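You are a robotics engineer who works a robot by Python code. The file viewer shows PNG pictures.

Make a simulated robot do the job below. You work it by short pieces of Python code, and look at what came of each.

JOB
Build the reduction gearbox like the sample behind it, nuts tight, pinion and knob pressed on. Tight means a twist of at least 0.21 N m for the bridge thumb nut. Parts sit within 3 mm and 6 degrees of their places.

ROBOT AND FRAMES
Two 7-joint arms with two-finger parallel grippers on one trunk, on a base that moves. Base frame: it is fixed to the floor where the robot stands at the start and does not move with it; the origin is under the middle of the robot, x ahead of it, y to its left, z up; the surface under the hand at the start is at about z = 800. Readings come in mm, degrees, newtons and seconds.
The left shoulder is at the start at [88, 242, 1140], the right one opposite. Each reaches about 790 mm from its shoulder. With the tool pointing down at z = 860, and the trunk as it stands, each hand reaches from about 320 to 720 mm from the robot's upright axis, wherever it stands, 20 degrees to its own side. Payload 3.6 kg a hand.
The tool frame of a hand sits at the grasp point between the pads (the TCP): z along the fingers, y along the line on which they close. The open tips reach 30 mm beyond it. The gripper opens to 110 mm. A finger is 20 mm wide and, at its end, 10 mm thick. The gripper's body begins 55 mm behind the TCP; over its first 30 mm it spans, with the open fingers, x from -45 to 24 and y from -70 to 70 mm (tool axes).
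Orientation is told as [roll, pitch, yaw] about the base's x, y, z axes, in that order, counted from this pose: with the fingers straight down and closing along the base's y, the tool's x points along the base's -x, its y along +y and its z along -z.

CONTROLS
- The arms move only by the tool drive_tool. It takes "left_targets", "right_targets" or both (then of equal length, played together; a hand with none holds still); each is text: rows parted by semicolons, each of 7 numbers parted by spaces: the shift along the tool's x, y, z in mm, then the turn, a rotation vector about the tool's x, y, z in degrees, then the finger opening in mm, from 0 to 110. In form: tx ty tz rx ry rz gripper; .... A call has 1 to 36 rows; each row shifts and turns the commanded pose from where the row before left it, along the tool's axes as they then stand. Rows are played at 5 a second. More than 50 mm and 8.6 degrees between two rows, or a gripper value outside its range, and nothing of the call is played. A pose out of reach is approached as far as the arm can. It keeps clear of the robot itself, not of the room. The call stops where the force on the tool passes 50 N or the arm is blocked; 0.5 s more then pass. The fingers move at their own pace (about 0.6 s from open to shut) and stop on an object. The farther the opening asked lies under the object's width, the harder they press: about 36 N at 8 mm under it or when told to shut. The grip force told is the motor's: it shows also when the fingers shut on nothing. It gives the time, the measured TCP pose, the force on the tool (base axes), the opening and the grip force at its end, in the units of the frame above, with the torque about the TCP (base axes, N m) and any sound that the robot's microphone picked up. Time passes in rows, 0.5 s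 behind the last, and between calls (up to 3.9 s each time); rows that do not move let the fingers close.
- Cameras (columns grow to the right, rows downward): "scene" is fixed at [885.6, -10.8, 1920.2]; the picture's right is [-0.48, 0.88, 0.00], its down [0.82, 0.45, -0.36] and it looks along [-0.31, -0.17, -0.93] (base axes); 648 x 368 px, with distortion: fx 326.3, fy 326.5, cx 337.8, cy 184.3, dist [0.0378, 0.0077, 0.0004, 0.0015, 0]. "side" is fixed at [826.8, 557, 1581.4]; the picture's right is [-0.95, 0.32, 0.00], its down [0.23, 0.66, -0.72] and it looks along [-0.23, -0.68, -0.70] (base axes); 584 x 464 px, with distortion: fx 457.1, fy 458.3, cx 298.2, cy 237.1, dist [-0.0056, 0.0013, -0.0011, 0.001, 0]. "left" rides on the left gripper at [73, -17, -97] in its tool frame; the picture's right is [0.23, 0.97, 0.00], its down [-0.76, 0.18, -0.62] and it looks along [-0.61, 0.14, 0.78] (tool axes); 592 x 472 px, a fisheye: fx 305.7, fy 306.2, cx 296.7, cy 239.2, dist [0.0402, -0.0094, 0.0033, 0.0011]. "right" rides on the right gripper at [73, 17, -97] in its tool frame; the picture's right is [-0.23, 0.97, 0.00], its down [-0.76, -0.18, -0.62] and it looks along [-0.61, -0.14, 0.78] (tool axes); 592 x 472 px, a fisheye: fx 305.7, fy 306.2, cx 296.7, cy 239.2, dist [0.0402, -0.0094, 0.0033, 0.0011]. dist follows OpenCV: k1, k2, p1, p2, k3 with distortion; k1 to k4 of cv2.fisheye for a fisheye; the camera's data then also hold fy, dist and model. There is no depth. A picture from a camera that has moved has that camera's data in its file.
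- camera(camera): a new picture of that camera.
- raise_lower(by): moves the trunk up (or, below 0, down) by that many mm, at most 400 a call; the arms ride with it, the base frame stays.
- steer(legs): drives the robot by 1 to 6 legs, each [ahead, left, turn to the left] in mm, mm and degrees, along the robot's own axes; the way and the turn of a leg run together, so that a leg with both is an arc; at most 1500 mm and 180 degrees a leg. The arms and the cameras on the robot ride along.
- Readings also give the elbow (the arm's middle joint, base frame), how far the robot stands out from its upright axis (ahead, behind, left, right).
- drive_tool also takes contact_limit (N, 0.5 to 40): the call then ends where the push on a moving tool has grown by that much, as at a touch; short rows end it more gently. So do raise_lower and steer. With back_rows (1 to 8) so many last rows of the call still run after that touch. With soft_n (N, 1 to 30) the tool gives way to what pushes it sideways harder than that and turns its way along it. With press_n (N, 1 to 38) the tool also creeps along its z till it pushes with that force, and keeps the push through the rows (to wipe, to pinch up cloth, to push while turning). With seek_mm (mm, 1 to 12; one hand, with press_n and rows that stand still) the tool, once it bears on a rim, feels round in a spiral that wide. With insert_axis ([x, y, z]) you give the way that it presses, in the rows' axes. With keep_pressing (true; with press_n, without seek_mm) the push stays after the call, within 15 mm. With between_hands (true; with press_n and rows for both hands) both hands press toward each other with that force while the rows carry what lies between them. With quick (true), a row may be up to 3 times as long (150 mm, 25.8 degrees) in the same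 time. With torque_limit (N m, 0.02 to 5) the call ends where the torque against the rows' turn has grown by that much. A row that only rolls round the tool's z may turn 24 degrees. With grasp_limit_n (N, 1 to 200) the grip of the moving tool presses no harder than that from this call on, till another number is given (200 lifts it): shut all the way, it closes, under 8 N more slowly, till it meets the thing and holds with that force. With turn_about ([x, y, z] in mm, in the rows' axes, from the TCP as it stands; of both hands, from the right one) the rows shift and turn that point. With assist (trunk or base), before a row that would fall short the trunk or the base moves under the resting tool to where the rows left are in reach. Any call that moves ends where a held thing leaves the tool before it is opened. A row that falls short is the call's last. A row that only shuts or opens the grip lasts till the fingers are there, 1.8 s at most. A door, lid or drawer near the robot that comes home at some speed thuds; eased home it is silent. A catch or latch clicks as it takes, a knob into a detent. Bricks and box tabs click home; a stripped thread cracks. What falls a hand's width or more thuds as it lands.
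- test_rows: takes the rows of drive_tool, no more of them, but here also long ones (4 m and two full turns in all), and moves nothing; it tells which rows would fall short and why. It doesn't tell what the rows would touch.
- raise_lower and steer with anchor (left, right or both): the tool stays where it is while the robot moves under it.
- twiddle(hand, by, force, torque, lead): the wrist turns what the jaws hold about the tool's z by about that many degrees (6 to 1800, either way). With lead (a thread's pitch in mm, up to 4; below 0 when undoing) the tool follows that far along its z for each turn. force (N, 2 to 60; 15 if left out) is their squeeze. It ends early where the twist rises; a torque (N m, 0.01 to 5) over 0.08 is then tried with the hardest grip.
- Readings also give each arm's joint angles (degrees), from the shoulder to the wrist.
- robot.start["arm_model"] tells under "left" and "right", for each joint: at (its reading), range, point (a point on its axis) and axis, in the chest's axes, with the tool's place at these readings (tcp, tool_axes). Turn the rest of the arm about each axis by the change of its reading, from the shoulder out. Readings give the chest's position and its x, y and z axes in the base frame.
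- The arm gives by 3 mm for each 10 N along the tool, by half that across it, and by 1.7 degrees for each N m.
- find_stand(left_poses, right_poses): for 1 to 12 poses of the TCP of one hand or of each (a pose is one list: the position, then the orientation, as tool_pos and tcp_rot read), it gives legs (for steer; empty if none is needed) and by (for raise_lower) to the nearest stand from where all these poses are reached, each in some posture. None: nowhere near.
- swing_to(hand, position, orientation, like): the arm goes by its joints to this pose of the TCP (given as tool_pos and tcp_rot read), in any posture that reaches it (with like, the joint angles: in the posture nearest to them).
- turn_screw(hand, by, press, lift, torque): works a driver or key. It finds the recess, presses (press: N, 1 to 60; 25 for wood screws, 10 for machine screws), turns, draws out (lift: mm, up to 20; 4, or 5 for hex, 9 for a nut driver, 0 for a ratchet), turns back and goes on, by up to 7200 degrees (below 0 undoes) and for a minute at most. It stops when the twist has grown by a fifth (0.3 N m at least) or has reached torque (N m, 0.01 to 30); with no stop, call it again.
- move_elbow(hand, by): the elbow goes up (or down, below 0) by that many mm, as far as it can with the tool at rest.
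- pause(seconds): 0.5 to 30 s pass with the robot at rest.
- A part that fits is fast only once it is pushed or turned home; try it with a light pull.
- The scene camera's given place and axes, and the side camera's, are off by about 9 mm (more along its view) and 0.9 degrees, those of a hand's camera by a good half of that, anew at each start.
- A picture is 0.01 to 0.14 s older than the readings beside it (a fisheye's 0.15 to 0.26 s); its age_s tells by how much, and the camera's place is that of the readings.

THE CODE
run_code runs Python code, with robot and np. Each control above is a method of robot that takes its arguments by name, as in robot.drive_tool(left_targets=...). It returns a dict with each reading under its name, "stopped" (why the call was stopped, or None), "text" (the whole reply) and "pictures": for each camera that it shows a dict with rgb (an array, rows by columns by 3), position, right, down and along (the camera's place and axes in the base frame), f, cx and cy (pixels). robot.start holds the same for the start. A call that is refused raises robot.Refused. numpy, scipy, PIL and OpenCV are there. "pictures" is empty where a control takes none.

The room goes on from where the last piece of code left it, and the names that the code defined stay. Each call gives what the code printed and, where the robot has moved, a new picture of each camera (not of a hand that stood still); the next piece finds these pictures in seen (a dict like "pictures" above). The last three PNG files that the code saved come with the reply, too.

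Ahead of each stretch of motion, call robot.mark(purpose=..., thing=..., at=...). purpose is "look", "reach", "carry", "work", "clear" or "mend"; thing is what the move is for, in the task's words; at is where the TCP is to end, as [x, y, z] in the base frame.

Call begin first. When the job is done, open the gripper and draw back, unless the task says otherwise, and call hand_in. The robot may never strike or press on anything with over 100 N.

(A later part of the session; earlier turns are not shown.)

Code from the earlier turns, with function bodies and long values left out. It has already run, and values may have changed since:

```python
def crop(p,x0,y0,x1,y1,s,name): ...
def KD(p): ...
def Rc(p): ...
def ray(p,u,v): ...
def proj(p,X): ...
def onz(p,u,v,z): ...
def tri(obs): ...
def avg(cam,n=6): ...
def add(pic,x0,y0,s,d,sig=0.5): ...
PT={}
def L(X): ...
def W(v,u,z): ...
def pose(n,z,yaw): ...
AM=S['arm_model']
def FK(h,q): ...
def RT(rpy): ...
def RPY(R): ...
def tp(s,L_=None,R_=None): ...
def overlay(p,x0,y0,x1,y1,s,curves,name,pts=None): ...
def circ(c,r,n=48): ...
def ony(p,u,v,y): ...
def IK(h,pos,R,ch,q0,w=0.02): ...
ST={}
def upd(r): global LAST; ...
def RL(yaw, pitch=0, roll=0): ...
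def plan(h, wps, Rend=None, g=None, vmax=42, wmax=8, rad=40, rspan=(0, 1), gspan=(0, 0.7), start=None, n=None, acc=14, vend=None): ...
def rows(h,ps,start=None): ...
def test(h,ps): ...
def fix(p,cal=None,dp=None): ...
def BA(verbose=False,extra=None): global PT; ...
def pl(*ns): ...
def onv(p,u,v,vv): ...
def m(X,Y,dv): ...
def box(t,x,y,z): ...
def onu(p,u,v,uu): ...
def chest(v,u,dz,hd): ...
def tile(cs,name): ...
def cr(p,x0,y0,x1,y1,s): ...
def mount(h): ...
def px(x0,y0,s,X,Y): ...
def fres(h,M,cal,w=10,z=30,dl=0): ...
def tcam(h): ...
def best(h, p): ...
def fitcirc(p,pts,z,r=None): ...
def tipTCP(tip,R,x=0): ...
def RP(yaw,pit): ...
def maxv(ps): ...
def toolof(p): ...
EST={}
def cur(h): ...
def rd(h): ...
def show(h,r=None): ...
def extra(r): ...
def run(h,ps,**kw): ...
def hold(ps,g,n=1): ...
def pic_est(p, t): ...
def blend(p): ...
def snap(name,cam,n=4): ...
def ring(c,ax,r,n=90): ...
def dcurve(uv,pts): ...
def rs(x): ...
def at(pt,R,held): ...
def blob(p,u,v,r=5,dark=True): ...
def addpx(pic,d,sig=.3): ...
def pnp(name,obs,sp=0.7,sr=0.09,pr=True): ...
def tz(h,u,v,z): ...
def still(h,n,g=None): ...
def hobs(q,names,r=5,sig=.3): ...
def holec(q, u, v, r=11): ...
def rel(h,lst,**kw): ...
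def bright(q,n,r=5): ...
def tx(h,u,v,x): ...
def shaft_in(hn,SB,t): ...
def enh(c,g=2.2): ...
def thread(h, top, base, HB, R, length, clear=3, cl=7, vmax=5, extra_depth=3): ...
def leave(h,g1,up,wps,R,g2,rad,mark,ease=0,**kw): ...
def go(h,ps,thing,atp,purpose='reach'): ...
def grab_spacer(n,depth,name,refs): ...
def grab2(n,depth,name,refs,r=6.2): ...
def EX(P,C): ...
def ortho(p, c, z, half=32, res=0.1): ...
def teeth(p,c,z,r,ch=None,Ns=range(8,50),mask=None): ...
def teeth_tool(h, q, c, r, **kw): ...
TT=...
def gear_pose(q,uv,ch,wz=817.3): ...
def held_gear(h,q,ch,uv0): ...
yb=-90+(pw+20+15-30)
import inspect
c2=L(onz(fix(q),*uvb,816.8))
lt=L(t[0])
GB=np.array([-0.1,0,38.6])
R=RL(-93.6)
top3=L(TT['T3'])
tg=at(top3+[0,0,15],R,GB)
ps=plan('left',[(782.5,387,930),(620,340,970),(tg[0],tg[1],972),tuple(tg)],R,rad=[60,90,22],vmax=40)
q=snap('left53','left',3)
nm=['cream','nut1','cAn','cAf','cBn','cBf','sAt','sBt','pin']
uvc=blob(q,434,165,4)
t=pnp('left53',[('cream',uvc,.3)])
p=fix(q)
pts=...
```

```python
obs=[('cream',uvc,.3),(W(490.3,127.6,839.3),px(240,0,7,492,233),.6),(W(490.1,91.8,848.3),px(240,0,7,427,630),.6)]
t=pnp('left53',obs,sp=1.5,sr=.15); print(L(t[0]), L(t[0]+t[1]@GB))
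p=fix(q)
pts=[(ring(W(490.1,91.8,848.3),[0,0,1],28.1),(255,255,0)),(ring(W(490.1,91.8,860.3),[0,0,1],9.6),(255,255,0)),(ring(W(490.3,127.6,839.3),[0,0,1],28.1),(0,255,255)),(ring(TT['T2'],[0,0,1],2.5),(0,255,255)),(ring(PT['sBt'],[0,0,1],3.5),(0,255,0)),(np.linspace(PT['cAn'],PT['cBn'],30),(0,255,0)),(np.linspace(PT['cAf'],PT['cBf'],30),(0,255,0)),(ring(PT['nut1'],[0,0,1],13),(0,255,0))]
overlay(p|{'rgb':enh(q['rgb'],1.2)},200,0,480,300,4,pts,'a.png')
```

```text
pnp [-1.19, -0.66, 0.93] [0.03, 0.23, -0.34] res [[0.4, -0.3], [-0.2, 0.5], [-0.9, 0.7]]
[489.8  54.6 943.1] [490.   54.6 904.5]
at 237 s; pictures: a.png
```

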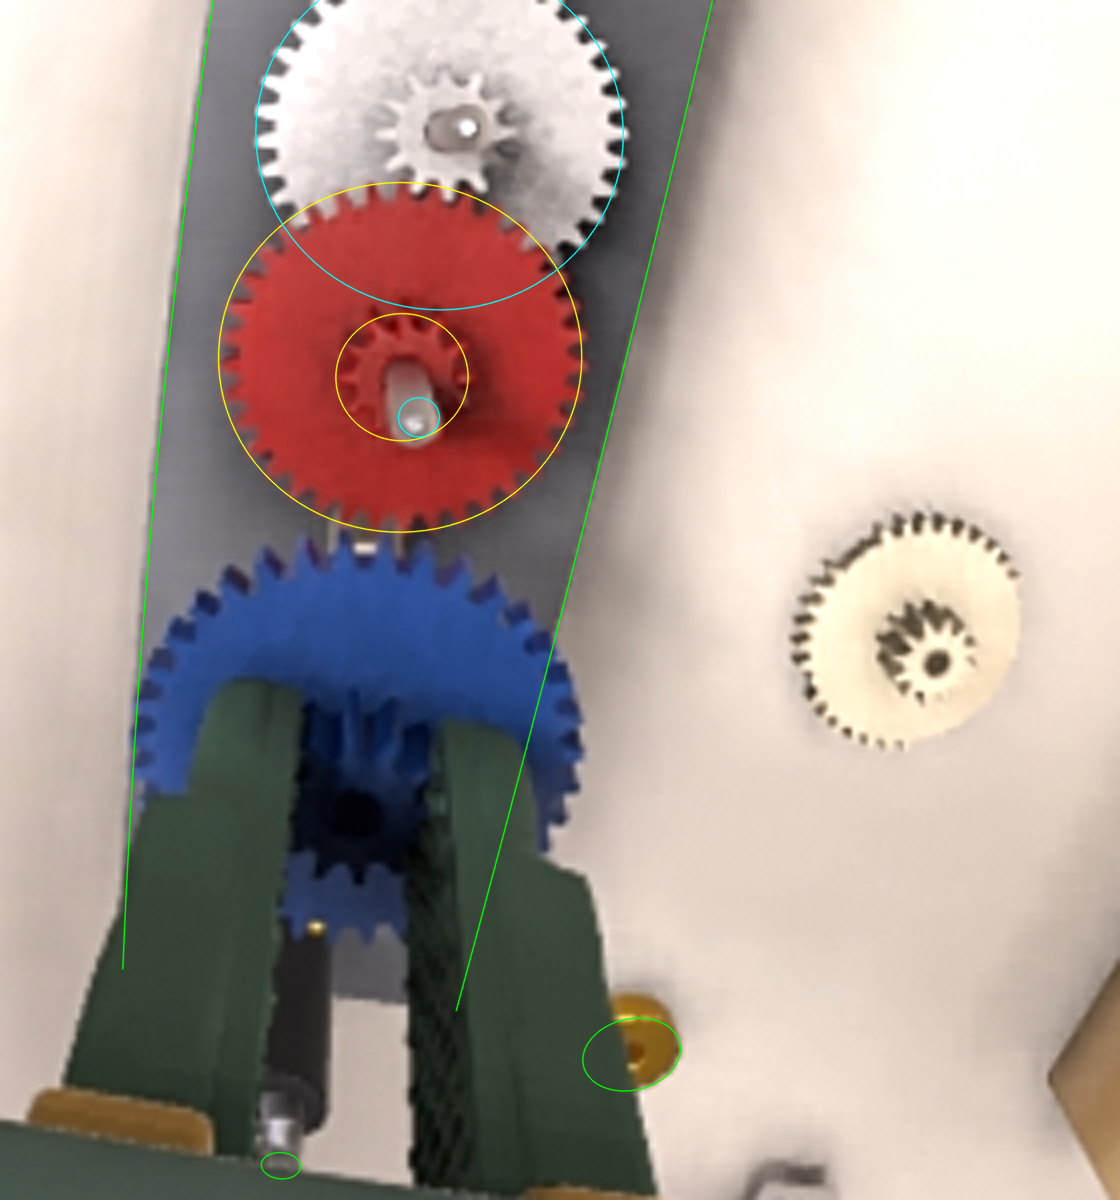

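```python
obs=[('cream',uvc,.3),(W(490.3,127.6,839.3),px(240,0,7,492,233),.8),(W(490.1,91.8,848.3),px(240,0,7,427,630),.8),(TT['T4'],px(200,0,4,317,928),.6),('nut1',px(200,0,4,634,1052),.6),('sBt',px(200,0,4,280,1165),1)]
t=pnp('left53',obs,sp=1.5,sr=.15); print(L(t[0]), L(t[0]+t[1]@GB))
p=fix(q)
cr_=L(onz(p,*px(240,0,7,430,660),860.3)); print(cr_)
print('red hub',teeth(p,cr_,860.3,[7.8,8.3,8.8],ch=[1,0,0],Ns=[12],mask=lambda a:(a<200)|(a>340)))
print('red wheel',teeth(p,L(onz(p,*px(240,0,7,427,630),848.3)),848.3,[26.3,26.8,27.3],ch=[1,-1,0],Ns=[36]))
print('T2',L(onz(p,*px(240,0,7,443,745),890.7)),'T1',L(onz(p,*px(240,0,7,538,222),890.7)))
print(held_gear('left',q,[-1,0,1],(288,203)))
```

```text
pnp [-1.03, 0.02, 0.56] [-0.06, 0.15, -0.2] res [[0.4, -0.3], [-0.7, 0.9], [-1.3, 1.3], [0.2, -0.8], [-0.5, 0.8], [0.3, 0.6]]
[489.8  55.1 942.9] [490.   55.  904.3]
[490.8  92.4 860.3]
red hub (12, 10.45, np.float64(11.3))
red wheel (36, 9.67, np.float64(14.3))
T2 [491.1  92.4 890.7] T1 [490.9 129.4 890.7]
bore px [288.37, 203.05] [[0.32, 0.04, 19.5], [-0.29, 0.15, 20.5], [-0.9, 0.25, 21.5]]
wheel phase at yaw 90 (36, 5.54, np.float64(10.6))
(array([-0.3,  0.1, 32.5]), 5.54)
at 237 s; pictures: a.png
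```

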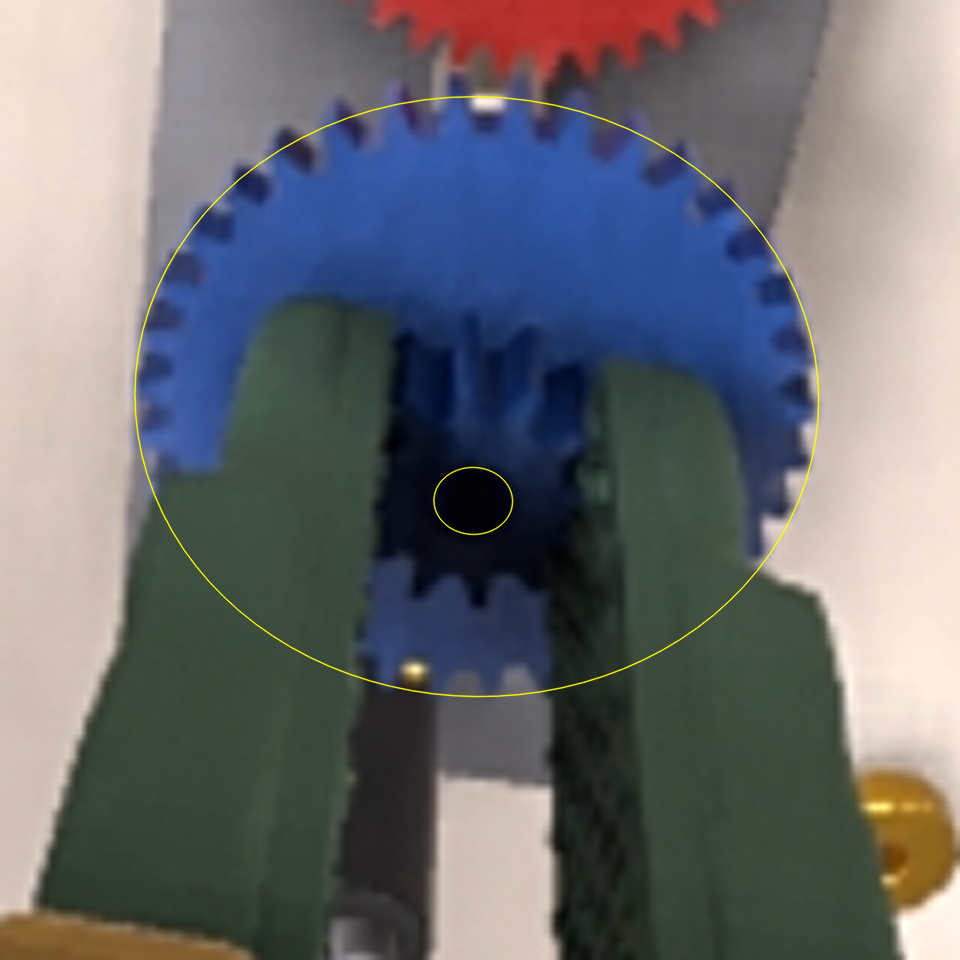

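```python
EST['left']=t; GB=np.array([-0.2,0.05,38.6])
base3=L(PT['h3'])+[0,0.1,28]
robot.mark(purpose='carry',thing='blue gear',at=W(*at(base3,R,GB)).tolist())
f=thread('left',top3,base3,GB,R,18,cl=6)
```

```text
left t 240.0 L [489.2, 55.2, 891.6] est [489.2, 55.2, 891.6] rot [0.0, 0.0, -93.7] F [1.3, 0.1, -0.3] T [0.0, -0.03, -0.03] open 15.2 gf 35.7 q [111, 16, -101, 118, 120, -94, 35] stop stopped in row 13 (left hand): the force on the tool changed by as much as was asked; the commanded pose now lies on the row's line, as far along as the tool got
  >> ["stopped in row 13 (left hand): the force on the tool changed by as much as was asked; the commanded pose now lies on the row's line, as far along as the tool got"]
foot [489.3  55.  853. ]
at 240 s; pictures: scene, left, side
```

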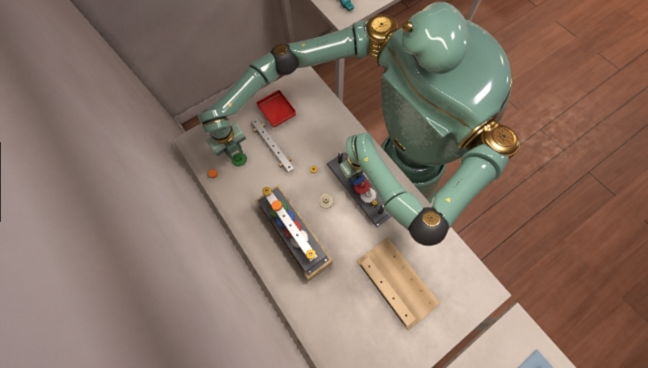

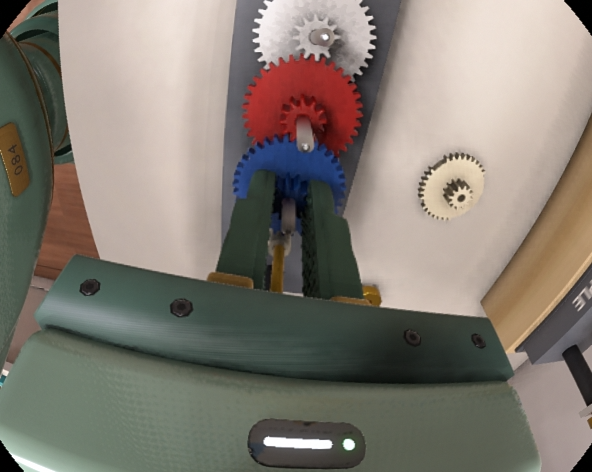

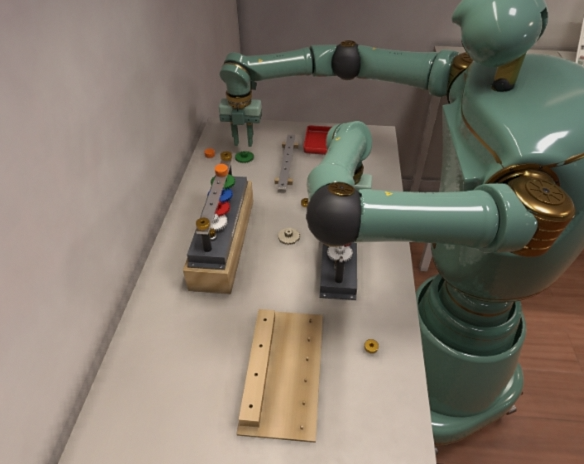

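```python
print(LAST['text'][:600])
q=snap('left54','left',3); p=fix(q)
uvc=blob(q,461,198,5); print(uvc,proj(p,PT['cream']))
print(held_gear('left',q,[-1,0,1],(288,203)) if False else '')
overlay(p|{'rgb':enh(q['rgb'],1.3)},230,60,380,240,6,[(ring(W(490.1,91.8,860.3),[0,0,1],9.6),(255,255,0)),(ring(W(490,55.7,857.3),[0,0,1],28.1),(0,255,255))],'a.png')
```

```text
t: 240.0
left_tool_pos: [469.1, -149.4, 891.6]
left_tcp_rot: [0.0, 0.0, -117.8]
left_wrist_force: [1.2, -0.4, -0.3]
left_torque: [-0.01, -0.03, -0.03]
left_opening: 15.2
left_grasp_force: 35.7
left_joint angles: [110.7, 16.3, -101.4, 117.8, 120.3, -93.8, 34.6]
left_elbow: [604.8, 100.5, 1138.5]
right_tool_pos: [599.0, -568.0, 876.3]
right_tcp_rot: [0.0, -0.2, 66.0]
right_wrist_force: [0.1, 0.0, 1.0]
right_torque: [0.01, 0.0, 0.0]
right_opening: 29.2
right_grasp_force: 0.0
right_joint angles: [98.3, 29.3, -87.2, 46.1, -126.6, 105.8, 73.6]
right_elbow: [315.5, -504.9, 1078.0]
left joints allow a
(np.float64(460.90011413396195), np.float64(197.79018497658885)) [[461.3 195.9]]
at 240 s; pictures: a.png
```

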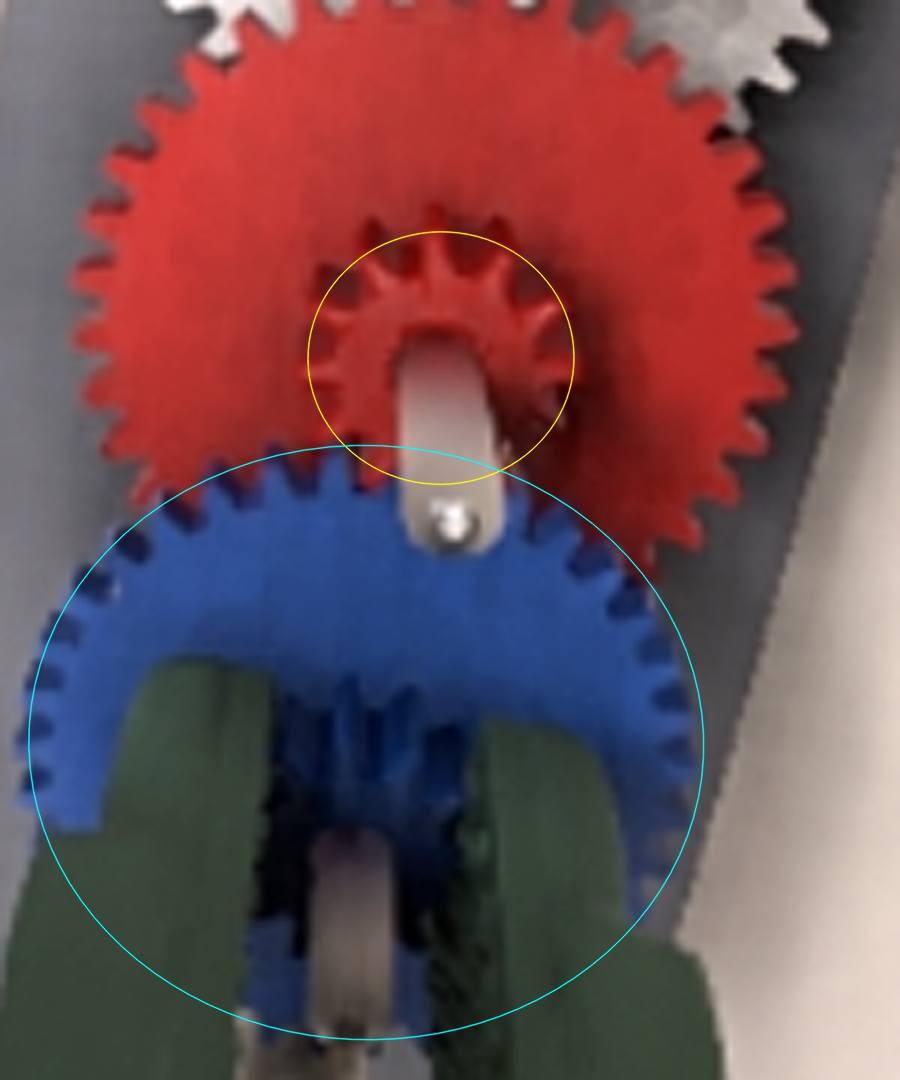

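```python
n2=L(PT['nut2']); print(n2)
for yw in (-90,-60,-30,0):
    ps=plan('left',[(489.5,55.5,945),(440,300,945),(n2[0],n2[1],900),(n2[0],n2[1],831)],RL(yw),rad=[25,50,20])
    print(yw,len(ps)); test('left',ps)
```

```text
[422.5 347.4 809.5]
-90 13
13 rows: left hand would fall short: row 9, 10 (row 9: joint 4 at its end (1 is at the shoulder); short by 42.0 mm and 0.0 degrees; another posture of the arm reaches the last pose; with assist the robot looks for a place from which the rows are in reach)
-60 13
13 rows: left hand would fall short: row 9, 10 (row 9: joint 4 at its end (1 is at the shoulder); short by 42.0 mm and 3.0 degrees; another posture of the arm reaches the last pose; with assist the robot looks for a place from which the rows are in reach)
-30 13
13 rows: left hand would fall short: row 9, 10 (row 9: joint 4 at its end (1 is at the shoulder); short by 42.0 mm and 6.0 degrees; another posture of the arm reaches the last pose; with assist the robot looks for a place from which the rows are in reach)
0 15
15 rows: left hand would fall short: row 10, 11 (row 10: joint 4 at its end (1 is at the shoulder); short by 24.0 mm and 5.0 degrees; another posture of the arm reaches the last pose; with assist the robot looks for a place from which the rows are in reach)
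at 240 s; pictures: scene, side
```

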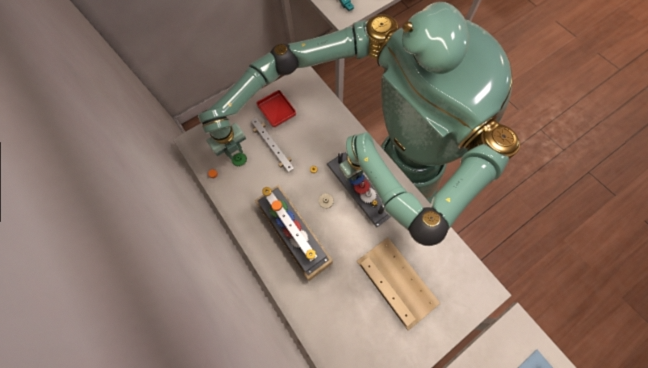

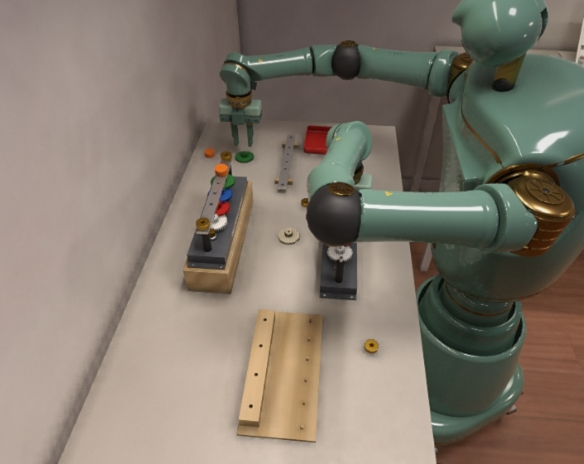

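```python
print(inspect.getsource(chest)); print({k:v for k,v in ST.items() if 'chest' in k or 'base' in k or 'trunk' in k})
print(LAST['text'][600:])
qn=ST['left_joint angles']
for dz in (-38,0,40,80):
  for (v,u,z) in [(422.5,347.4,831),(422.5,347.4,870),(460,347,870),(460,347,930),(490,347,930),(490,275,945),(490,198,945),(490,198,920)]:
    qq,e,el=IK('left',W(v,u,z),RL(-90),chest(104,33.5,dz,-23.9),qn)
    print(dz,(v,u,z),np.round(qq).tolist(),round(e,1))
print(AM['left']['range'])
```

```text
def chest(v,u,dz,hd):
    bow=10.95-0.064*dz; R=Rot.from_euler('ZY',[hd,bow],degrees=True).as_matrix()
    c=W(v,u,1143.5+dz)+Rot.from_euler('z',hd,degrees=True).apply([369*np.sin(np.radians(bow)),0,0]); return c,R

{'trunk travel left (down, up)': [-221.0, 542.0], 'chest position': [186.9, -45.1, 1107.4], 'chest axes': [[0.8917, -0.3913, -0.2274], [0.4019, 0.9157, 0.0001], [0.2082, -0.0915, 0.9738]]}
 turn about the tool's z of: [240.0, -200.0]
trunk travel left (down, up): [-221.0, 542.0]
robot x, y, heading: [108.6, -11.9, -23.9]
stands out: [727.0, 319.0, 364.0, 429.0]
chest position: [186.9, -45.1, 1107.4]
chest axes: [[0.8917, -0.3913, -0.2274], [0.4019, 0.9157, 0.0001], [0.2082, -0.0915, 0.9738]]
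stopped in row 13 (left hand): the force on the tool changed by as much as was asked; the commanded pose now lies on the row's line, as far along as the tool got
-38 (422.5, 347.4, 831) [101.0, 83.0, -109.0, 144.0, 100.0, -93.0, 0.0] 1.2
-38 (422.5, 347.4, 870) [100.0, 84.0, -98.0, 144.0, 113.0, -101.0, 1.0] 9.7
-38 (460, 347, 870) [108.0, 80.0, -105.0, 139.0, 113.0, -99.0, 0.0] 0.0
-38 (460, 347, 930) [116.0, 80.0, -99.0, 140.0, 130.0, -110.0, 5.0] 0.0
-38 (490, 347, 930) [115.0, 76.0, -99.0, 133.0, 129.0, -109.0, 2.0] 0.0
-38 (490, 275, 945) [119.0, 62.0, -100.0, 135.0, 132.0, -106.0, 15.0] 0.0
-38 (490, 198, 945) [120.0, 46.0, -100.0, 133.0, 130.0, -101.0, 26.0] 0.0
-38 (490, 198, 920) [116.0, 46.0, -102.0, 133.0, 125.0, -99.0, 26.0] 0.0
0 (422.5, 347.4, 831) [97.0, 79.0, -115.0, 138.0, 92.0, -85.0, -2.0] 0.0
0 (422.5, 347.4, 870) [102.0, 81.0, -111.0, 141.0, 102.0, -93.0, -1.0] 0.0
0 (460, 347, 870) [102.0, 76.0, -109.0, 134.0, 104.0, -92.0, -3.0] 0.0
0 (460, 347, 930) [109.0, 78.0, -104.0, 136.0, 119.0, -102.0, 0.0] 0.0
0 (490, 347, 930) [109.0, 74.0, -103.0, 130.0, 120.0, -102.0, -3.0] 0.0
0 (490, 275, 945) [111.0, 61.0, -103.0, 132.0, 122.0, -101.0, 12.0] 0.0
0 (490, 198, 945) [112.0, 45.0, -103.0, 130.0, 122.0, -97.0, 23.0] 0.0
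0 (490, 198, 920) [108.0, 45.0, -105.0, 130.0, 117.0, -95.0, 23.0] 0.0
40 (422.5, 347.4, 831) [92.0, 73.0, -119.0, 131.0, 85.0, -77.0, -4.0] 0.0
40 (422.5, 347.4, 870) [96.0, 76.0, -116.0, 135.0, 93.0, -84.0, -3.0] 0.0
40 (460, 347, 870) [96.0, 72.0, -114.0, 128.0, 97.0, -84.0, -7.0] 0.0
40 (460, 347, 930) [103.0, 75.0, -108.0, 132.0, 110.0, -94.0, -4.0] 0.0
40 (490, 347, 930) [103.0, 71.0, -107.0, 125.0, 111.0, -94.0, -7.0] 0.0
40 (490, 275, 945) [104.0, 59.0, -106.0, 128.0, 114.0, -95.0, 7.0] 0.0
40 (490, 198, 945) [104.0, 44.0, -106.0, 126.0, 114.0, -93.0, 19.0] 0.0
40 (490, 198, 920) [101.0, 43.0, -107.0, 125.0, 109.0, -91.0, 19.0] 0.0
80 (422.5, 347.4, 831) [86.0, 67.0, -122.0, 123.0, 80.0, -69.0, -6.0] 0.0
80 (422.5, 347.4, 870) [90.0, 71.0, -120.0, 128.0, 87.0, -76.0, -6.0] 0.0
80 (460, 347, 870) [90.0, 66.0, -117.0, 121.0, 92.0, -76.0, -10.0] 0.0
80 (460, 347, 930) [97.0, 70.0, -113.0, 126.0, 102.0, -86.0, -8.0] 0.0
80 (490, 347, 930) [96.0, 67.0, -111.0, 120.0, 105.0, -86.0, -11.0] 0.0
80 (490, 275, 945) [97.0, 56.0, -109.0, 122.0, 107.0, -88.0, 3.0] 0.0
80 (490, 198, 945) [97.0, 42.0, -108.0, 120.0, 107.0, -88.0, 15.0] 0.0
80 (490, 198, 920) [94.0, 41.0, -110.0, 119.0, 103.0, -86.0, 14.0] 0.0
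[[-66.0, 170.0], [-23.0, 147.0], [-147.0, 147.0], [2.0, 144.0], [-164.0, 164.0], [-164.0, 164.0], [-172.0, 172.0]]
at 240 s; pictures: none, as the robot has not moved
```

```python
ps=leave('left',26,50,[(490,200,950),(468,345,925),(465,347,895)],RL(-90),40,[14,80,20],['blue gear'])
print(len(ps)); test('left',ps)
run('left',ps)
snap('left55','left',3)
qg=snap('right22','right',3)
uvg=holec(qg,*px(230,90,6,454,513),9); print(uvg)
print(gear_pose(qg,uvg,[-1,1,0],816.8))
crop(qg,100,60,450,330,3,'a.png')
```

```text
13
13 rows: every row is in reach
left t 243.3 L [467.6, 348.9, 893.8] est [465.0, 347.0, 895.0] rot [0.2, 0.0, -90.0] F [-0.0, -0.4, -1.4] T [0.03, 0.0, 0.01] open 39.2 gf 0.2 q [111, 79, -103, 138, 119, -103, 1] stop None
(306.1255187988281, 174.53916931152344)
[ 779.6 -272.1  816.8] wheel (36, 6.98, np.float64(5.1)) hub (12, 27.09, np.float64(44.4))
(array([ 779.6, -272.1,  816.8]), 6.98, 27.09)
at 243 s; pictures: scene, left, side, a.png
```

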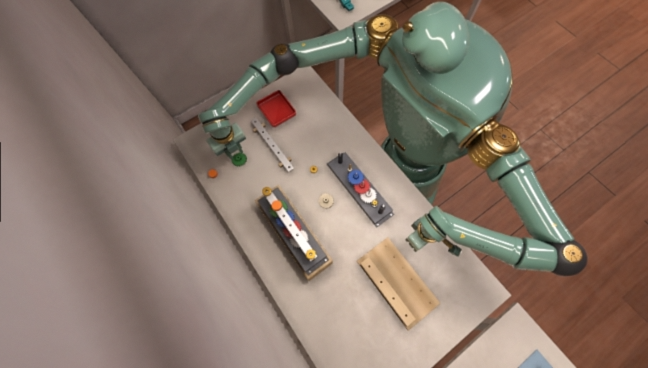

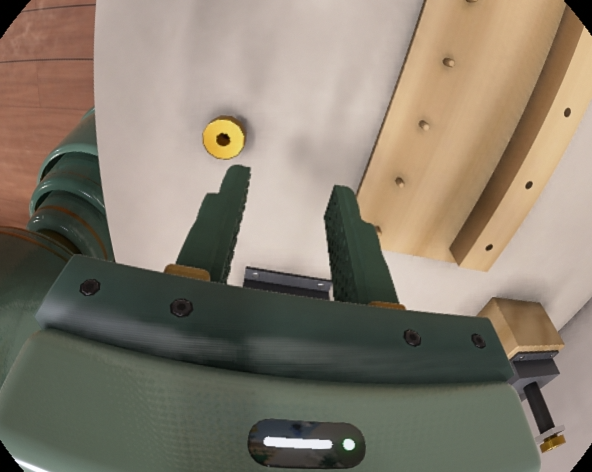

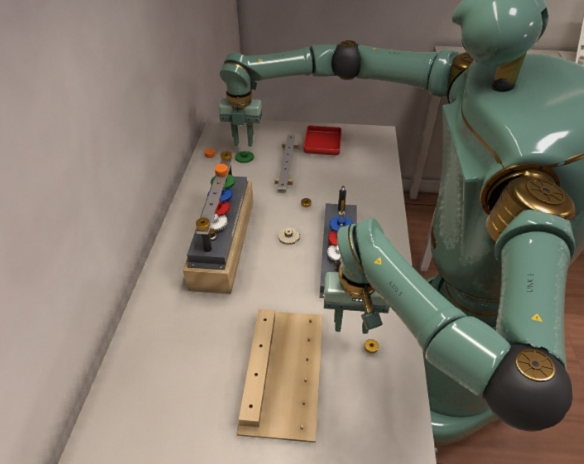

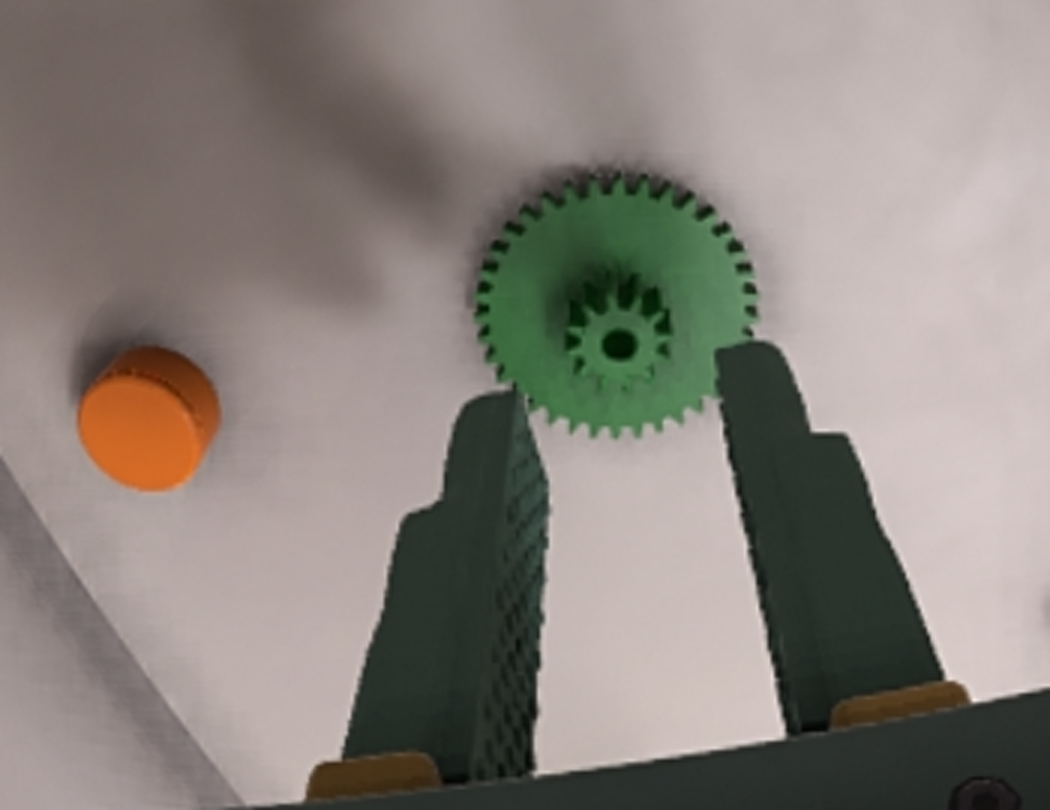

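```python
EST['right']=toolof(fix(qg)); print(L(EST['right'][0]))
cg=np.array([779.6,-272.1]); yg=102.1
ps=plan('right',[(cg[0],cg[1],858),(cg[0],cg[1],838)],RL(yg),g=26,vmax=14,acc=6,rad=8,rspan=(0,.6)); ps+=hold(ps,0)
test('right',ps)
go('right',ps,'green gear',(cg[0],cg[1],838))
q=snap('right23','right',3)
print(proj(tcam('right'),np.array([0,0,20.5])))
print(held_gear('right',q,[-1,1,0],proj(tcam('right'),np.array([0,0,20.5]))[0]))
```

```text
[ 778.9 -273.1  876.1]
6 rows: every row is in reach
right t 245.2 L [779.3, -272.1, 838.0] est [779.6, -272.1, 838.0] rot [0.1, 0.0, 102.0] F [0.7, -0.3, 0.2] T [-0.01, 0.03, 0.0] open 15.2 gf 35.6 q [95, 28, -88, 44, -125, 101, 63] stop None
[[309.2 211. ]]
bore px [309.92, 210.25] [[0.93, 0.51, 19.5], [0.3, 0.41, 20.5], [-0.32, 0.31, 21.5]]
wheel phase at yaw 90 (36, 5.65, np.float64(2.8))
(array([ 0.3,  0.4, 32.5]), 5.65)
at 245 s; pictures: scene, right, side, a.png
```

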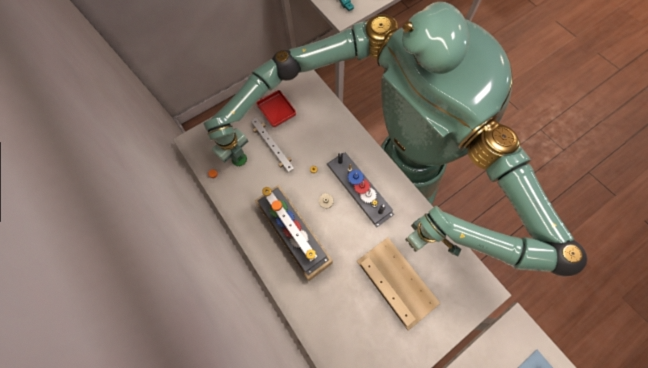

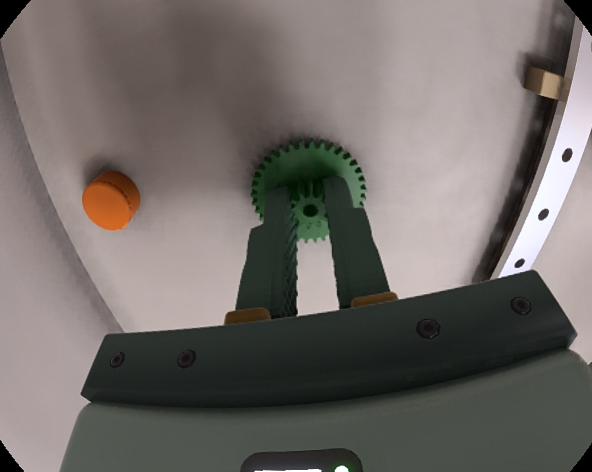

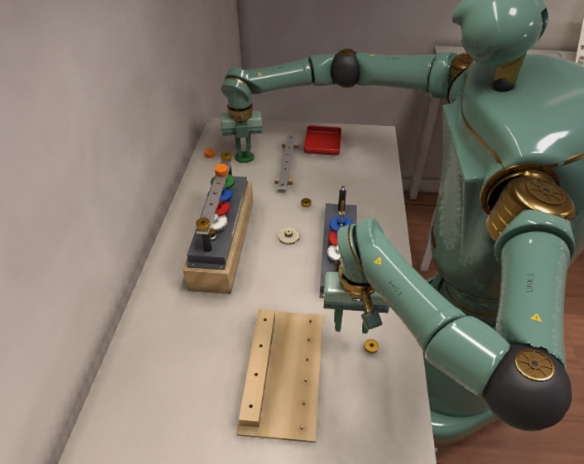

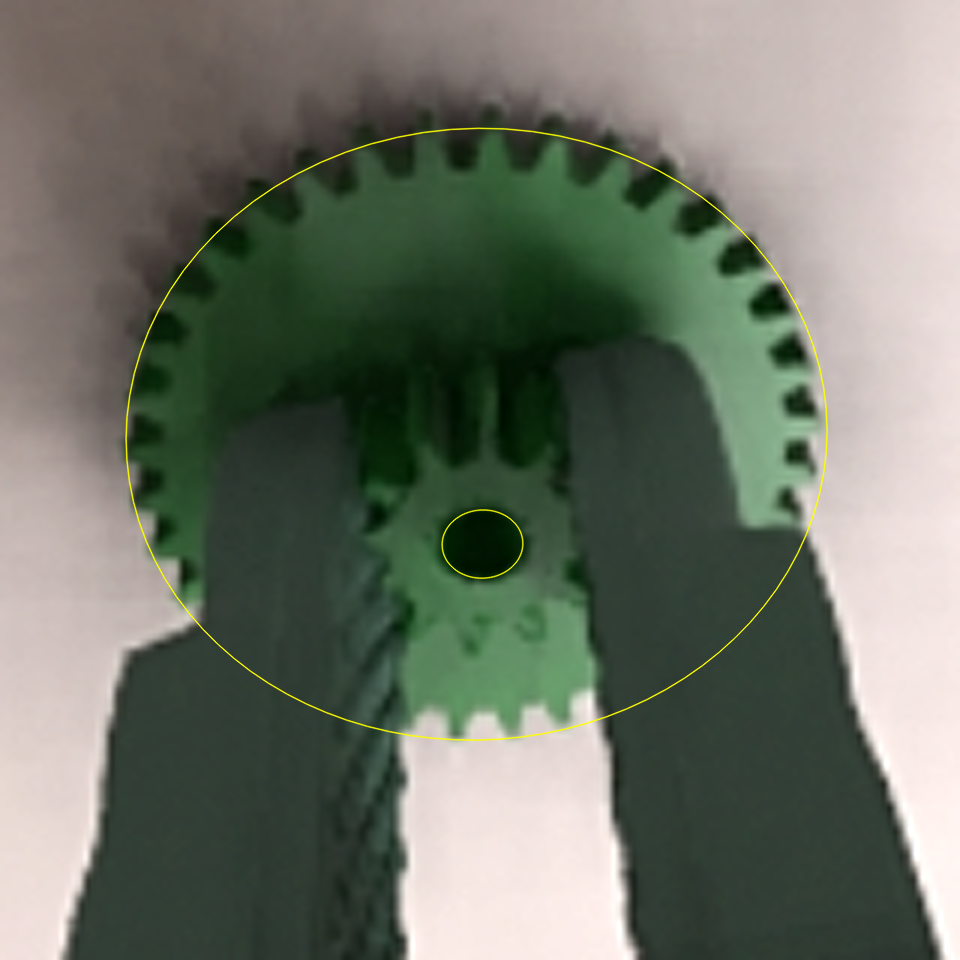

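```python
GB=np.array([0,0.3,39.]); R=RL(86.1)
top4=L(TT['T4']); print(top4)
tg=at(top4+[0,0,15],R,GB)
ps=plan('right',[(779.6,-272.1,930),(620,-200,975),(tg[0],tg[1],978),tuple(tg)],R,rad=[60,90,22],vmax=40)
print(len(ps)); test('right',ps)
go('right',ps,'green gear',tuple(tg),'carry')
q=snap('right24','right',3); p=fix(q)
nm=['cream','nut1','cBn','cBf','sBt']
print({n:np.round(proj(p,PT[n])[0],1).tolist() for n in nm if n in PT}); print({n:np.round(proj(p,TT[n])[0],1).tolist() for n in TT})
overlay(p,100,0,500,330,3,[(ring(PT[n],[0,0,1],3.5),(255,255,0)) for n in nm]+[(ring(TT[n],[0,0,1],2.5),(0,255,255)) for n in TT],'a.png')
```

```text
[489.4  20.4 898.3]
16
16 rows: every row is in reach
right t 249.4 L [491.2, 19.9, 952.0] est [489.7, 20.4, 952.3] rot [0.0, 0.2, 86.2] F [1.1, 1.2, 0.3] T [0.05, -0.01, 0.01] open 15.2 gf 35.7 q [99, 16, -78, 117, -134, 126, 150] stop None
{'cream': [184.3, 202.0], 'nut1': [156.8, 57.5], 'cBn': [332.3, 19.4], 'cBf': [221.8, 54.3], 'sBt': [278.5, 74.8]}
{'T1': [348.8, 294.8], 'T2': [336.3, 264.7], 'T3': [325.8, 221.7], 'T4': [312.1, 177.5]}
at 249 s; pictures: scene, right, side, a.png
```

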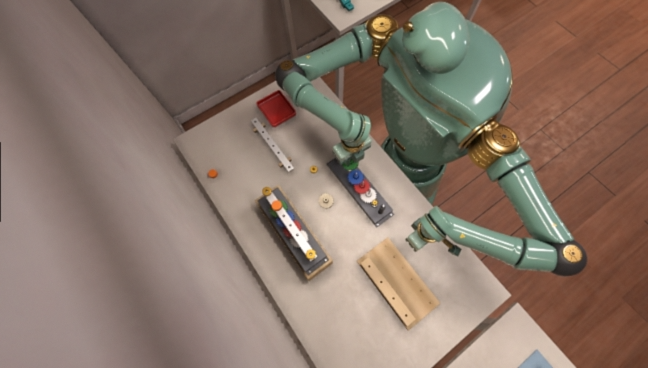

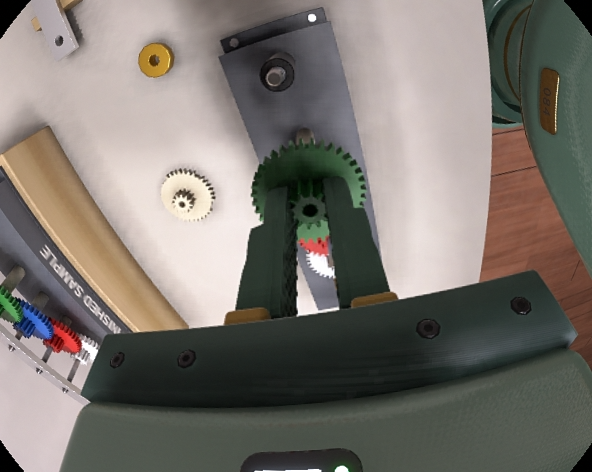

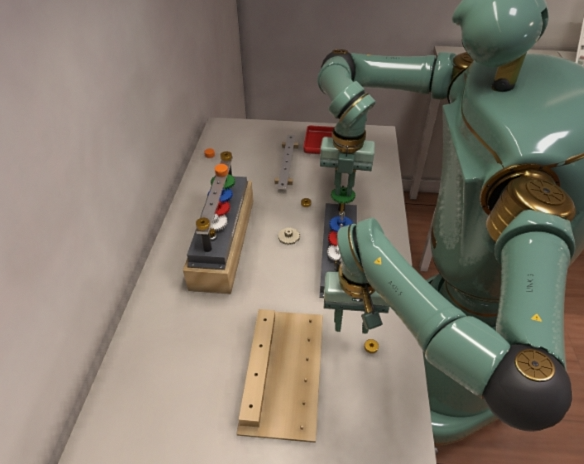

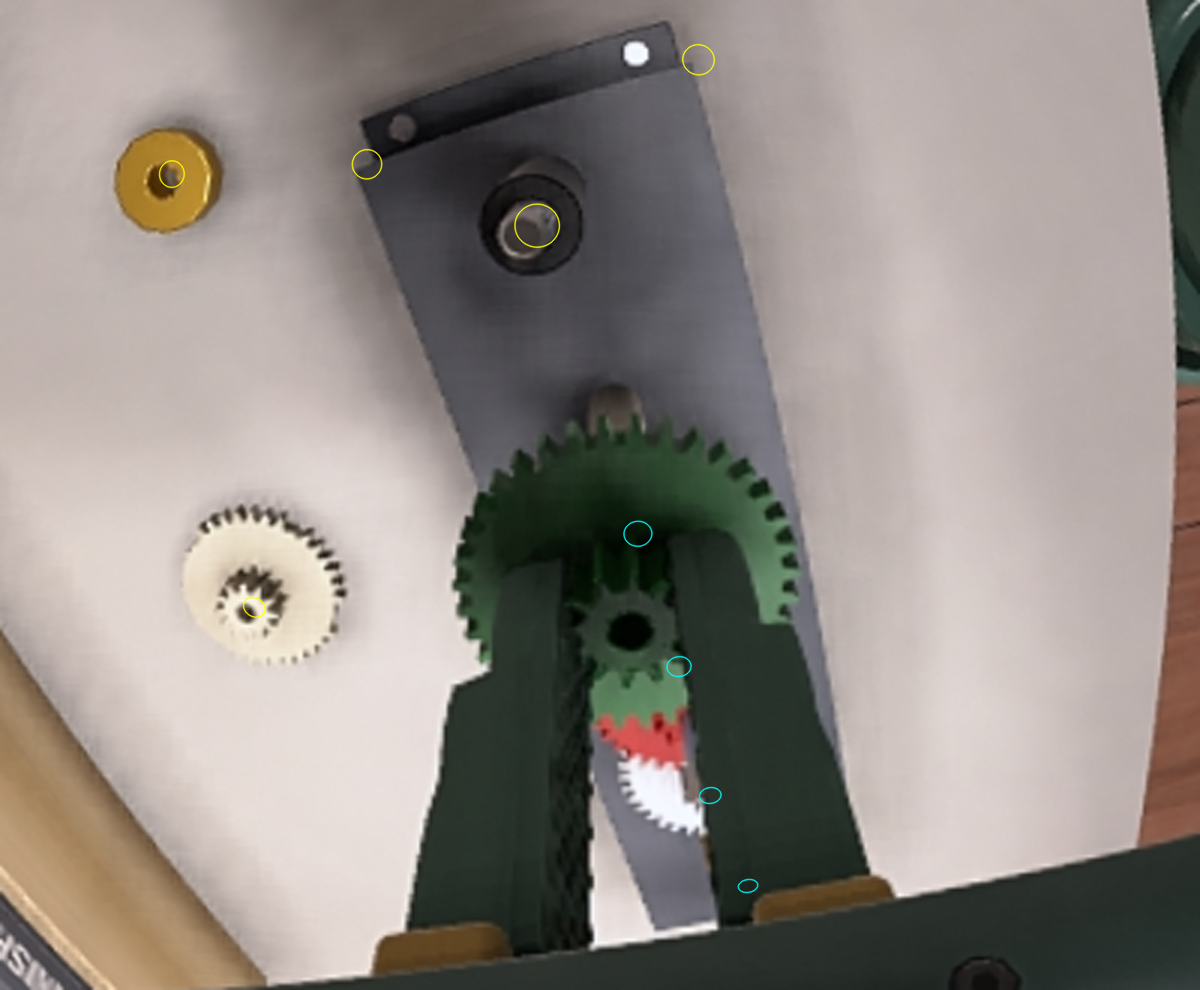

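```python
overlay(p|{'rgb':enh(q['rgb'],1.3)},130,0,350,110,5,[],'a.png')
print(blob(q,182,204,4), holec(q,154,60,9))
```

```text
(np.float64(181.67407219774992), np.float64(204.12749210742547)) (153.92721557617188, 60.10283660888672)
at 249 s; pictures: a.png
```

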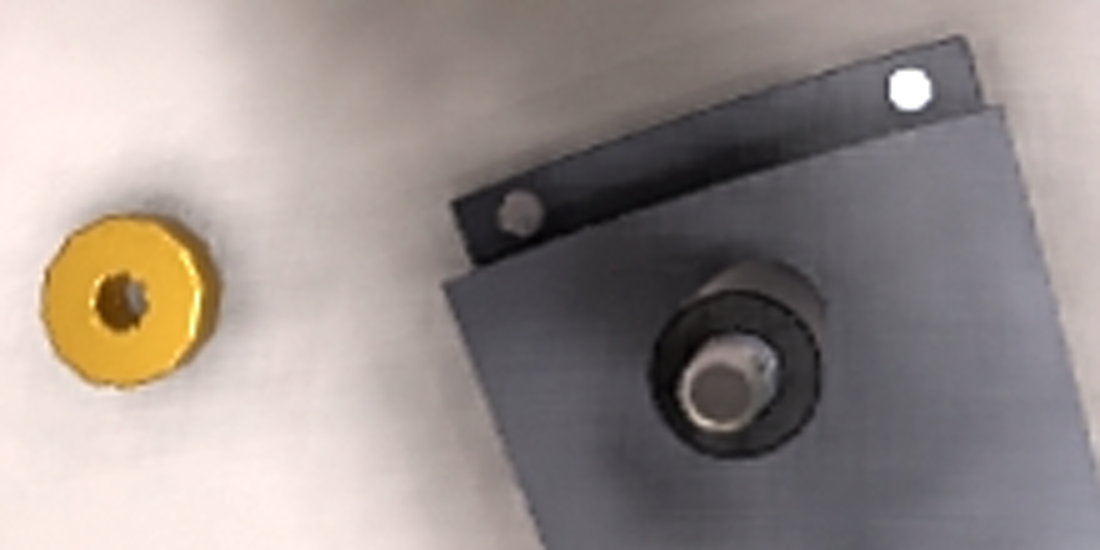

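```python
P_=lambda X,Y:px(130,0,5,X,Y)
obs=[('cream',blob(q,182,204,4),.3),('nut1',P_(121,301),.4),('sBt',P_(719,391),.3),('cBf',P_(442,284),.4),('cBn',P_(1001,105),.4)]
t=pnp('right24',obs,sp=1.5,sr=.15); print(L(t[0]), L(t[0]+t[1]@GB))
print(held_gear('right',q,[-1,1,0],(310,210)))
```

```text
pnp [-2.62, -0.38, -1.94] [0.01, -0.05, -0.04] res [[0.1, 0.0], [-0.3, -0.1], [0.2, -0.1], [0.3, -0.1], [-0.5, 0.2]]
[489.3  19.4 950.3] [489.   19.3 911.3]
bore px [309.77, 210.1] [[1.03, 0.46, 19.5], [0.4, 0.36, 20.5], [-0.23, 0.26, 21.5]]
wheel phase at yaw 90 (36, 5.47, np.float64(2.2))
(array([ 0.4,  0.4, 32.5]), 5.47)
at 249 s; pictures: a.png
```

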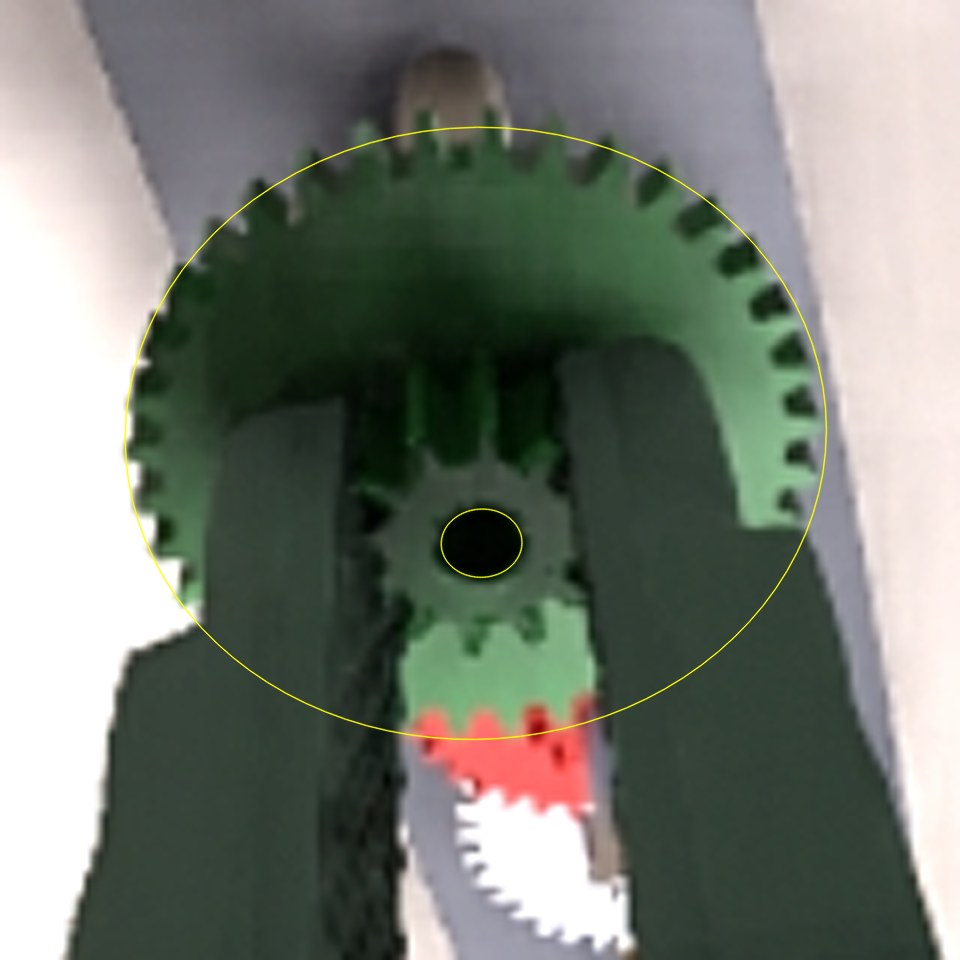

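```python
EST['right']=t; GB=np.array([0.1,0.35,39.])
base4=L(PT['h4'])+[0,0,37]
robot.mark(purpose='carry',thing='green gear',at=W(*at(base4,R,GB)).tolist())
f=thread('right',top4,base4,GB,R,18,cl=6)
q=snap('right25','right',3); p=fix(q)
overlay(p|{'rgb':enh(q['rgb'],1.3)},230,100,400,320,5,[],'a.png')
```

```text
right t 252.8 L [489.9, 20.8, 900.5] est [489.9, 20.8, 900.5] rot [0.0, 0.2, 86.2] F [-1.2, 0.5, 2.7] T [-0.02, 0.04, -0.01] open 15.2 gf 36.2 q [93, 16, -83, 117, -139, 122, 152] stop stopped in row 13 (right hand): the force on the tool changed by as much as was asked; the commanded pose now lies on the row's line, as far along as the tool got
  >> ["stopped in row 13 (right hand): the force on the tool changed by as much as was asked; the commanded pose now lies on the row's line, as far along as the tool got"]
foot [489.6  20.5 861.5]
at 253 s; pictures: scene, right, side, a.png
```

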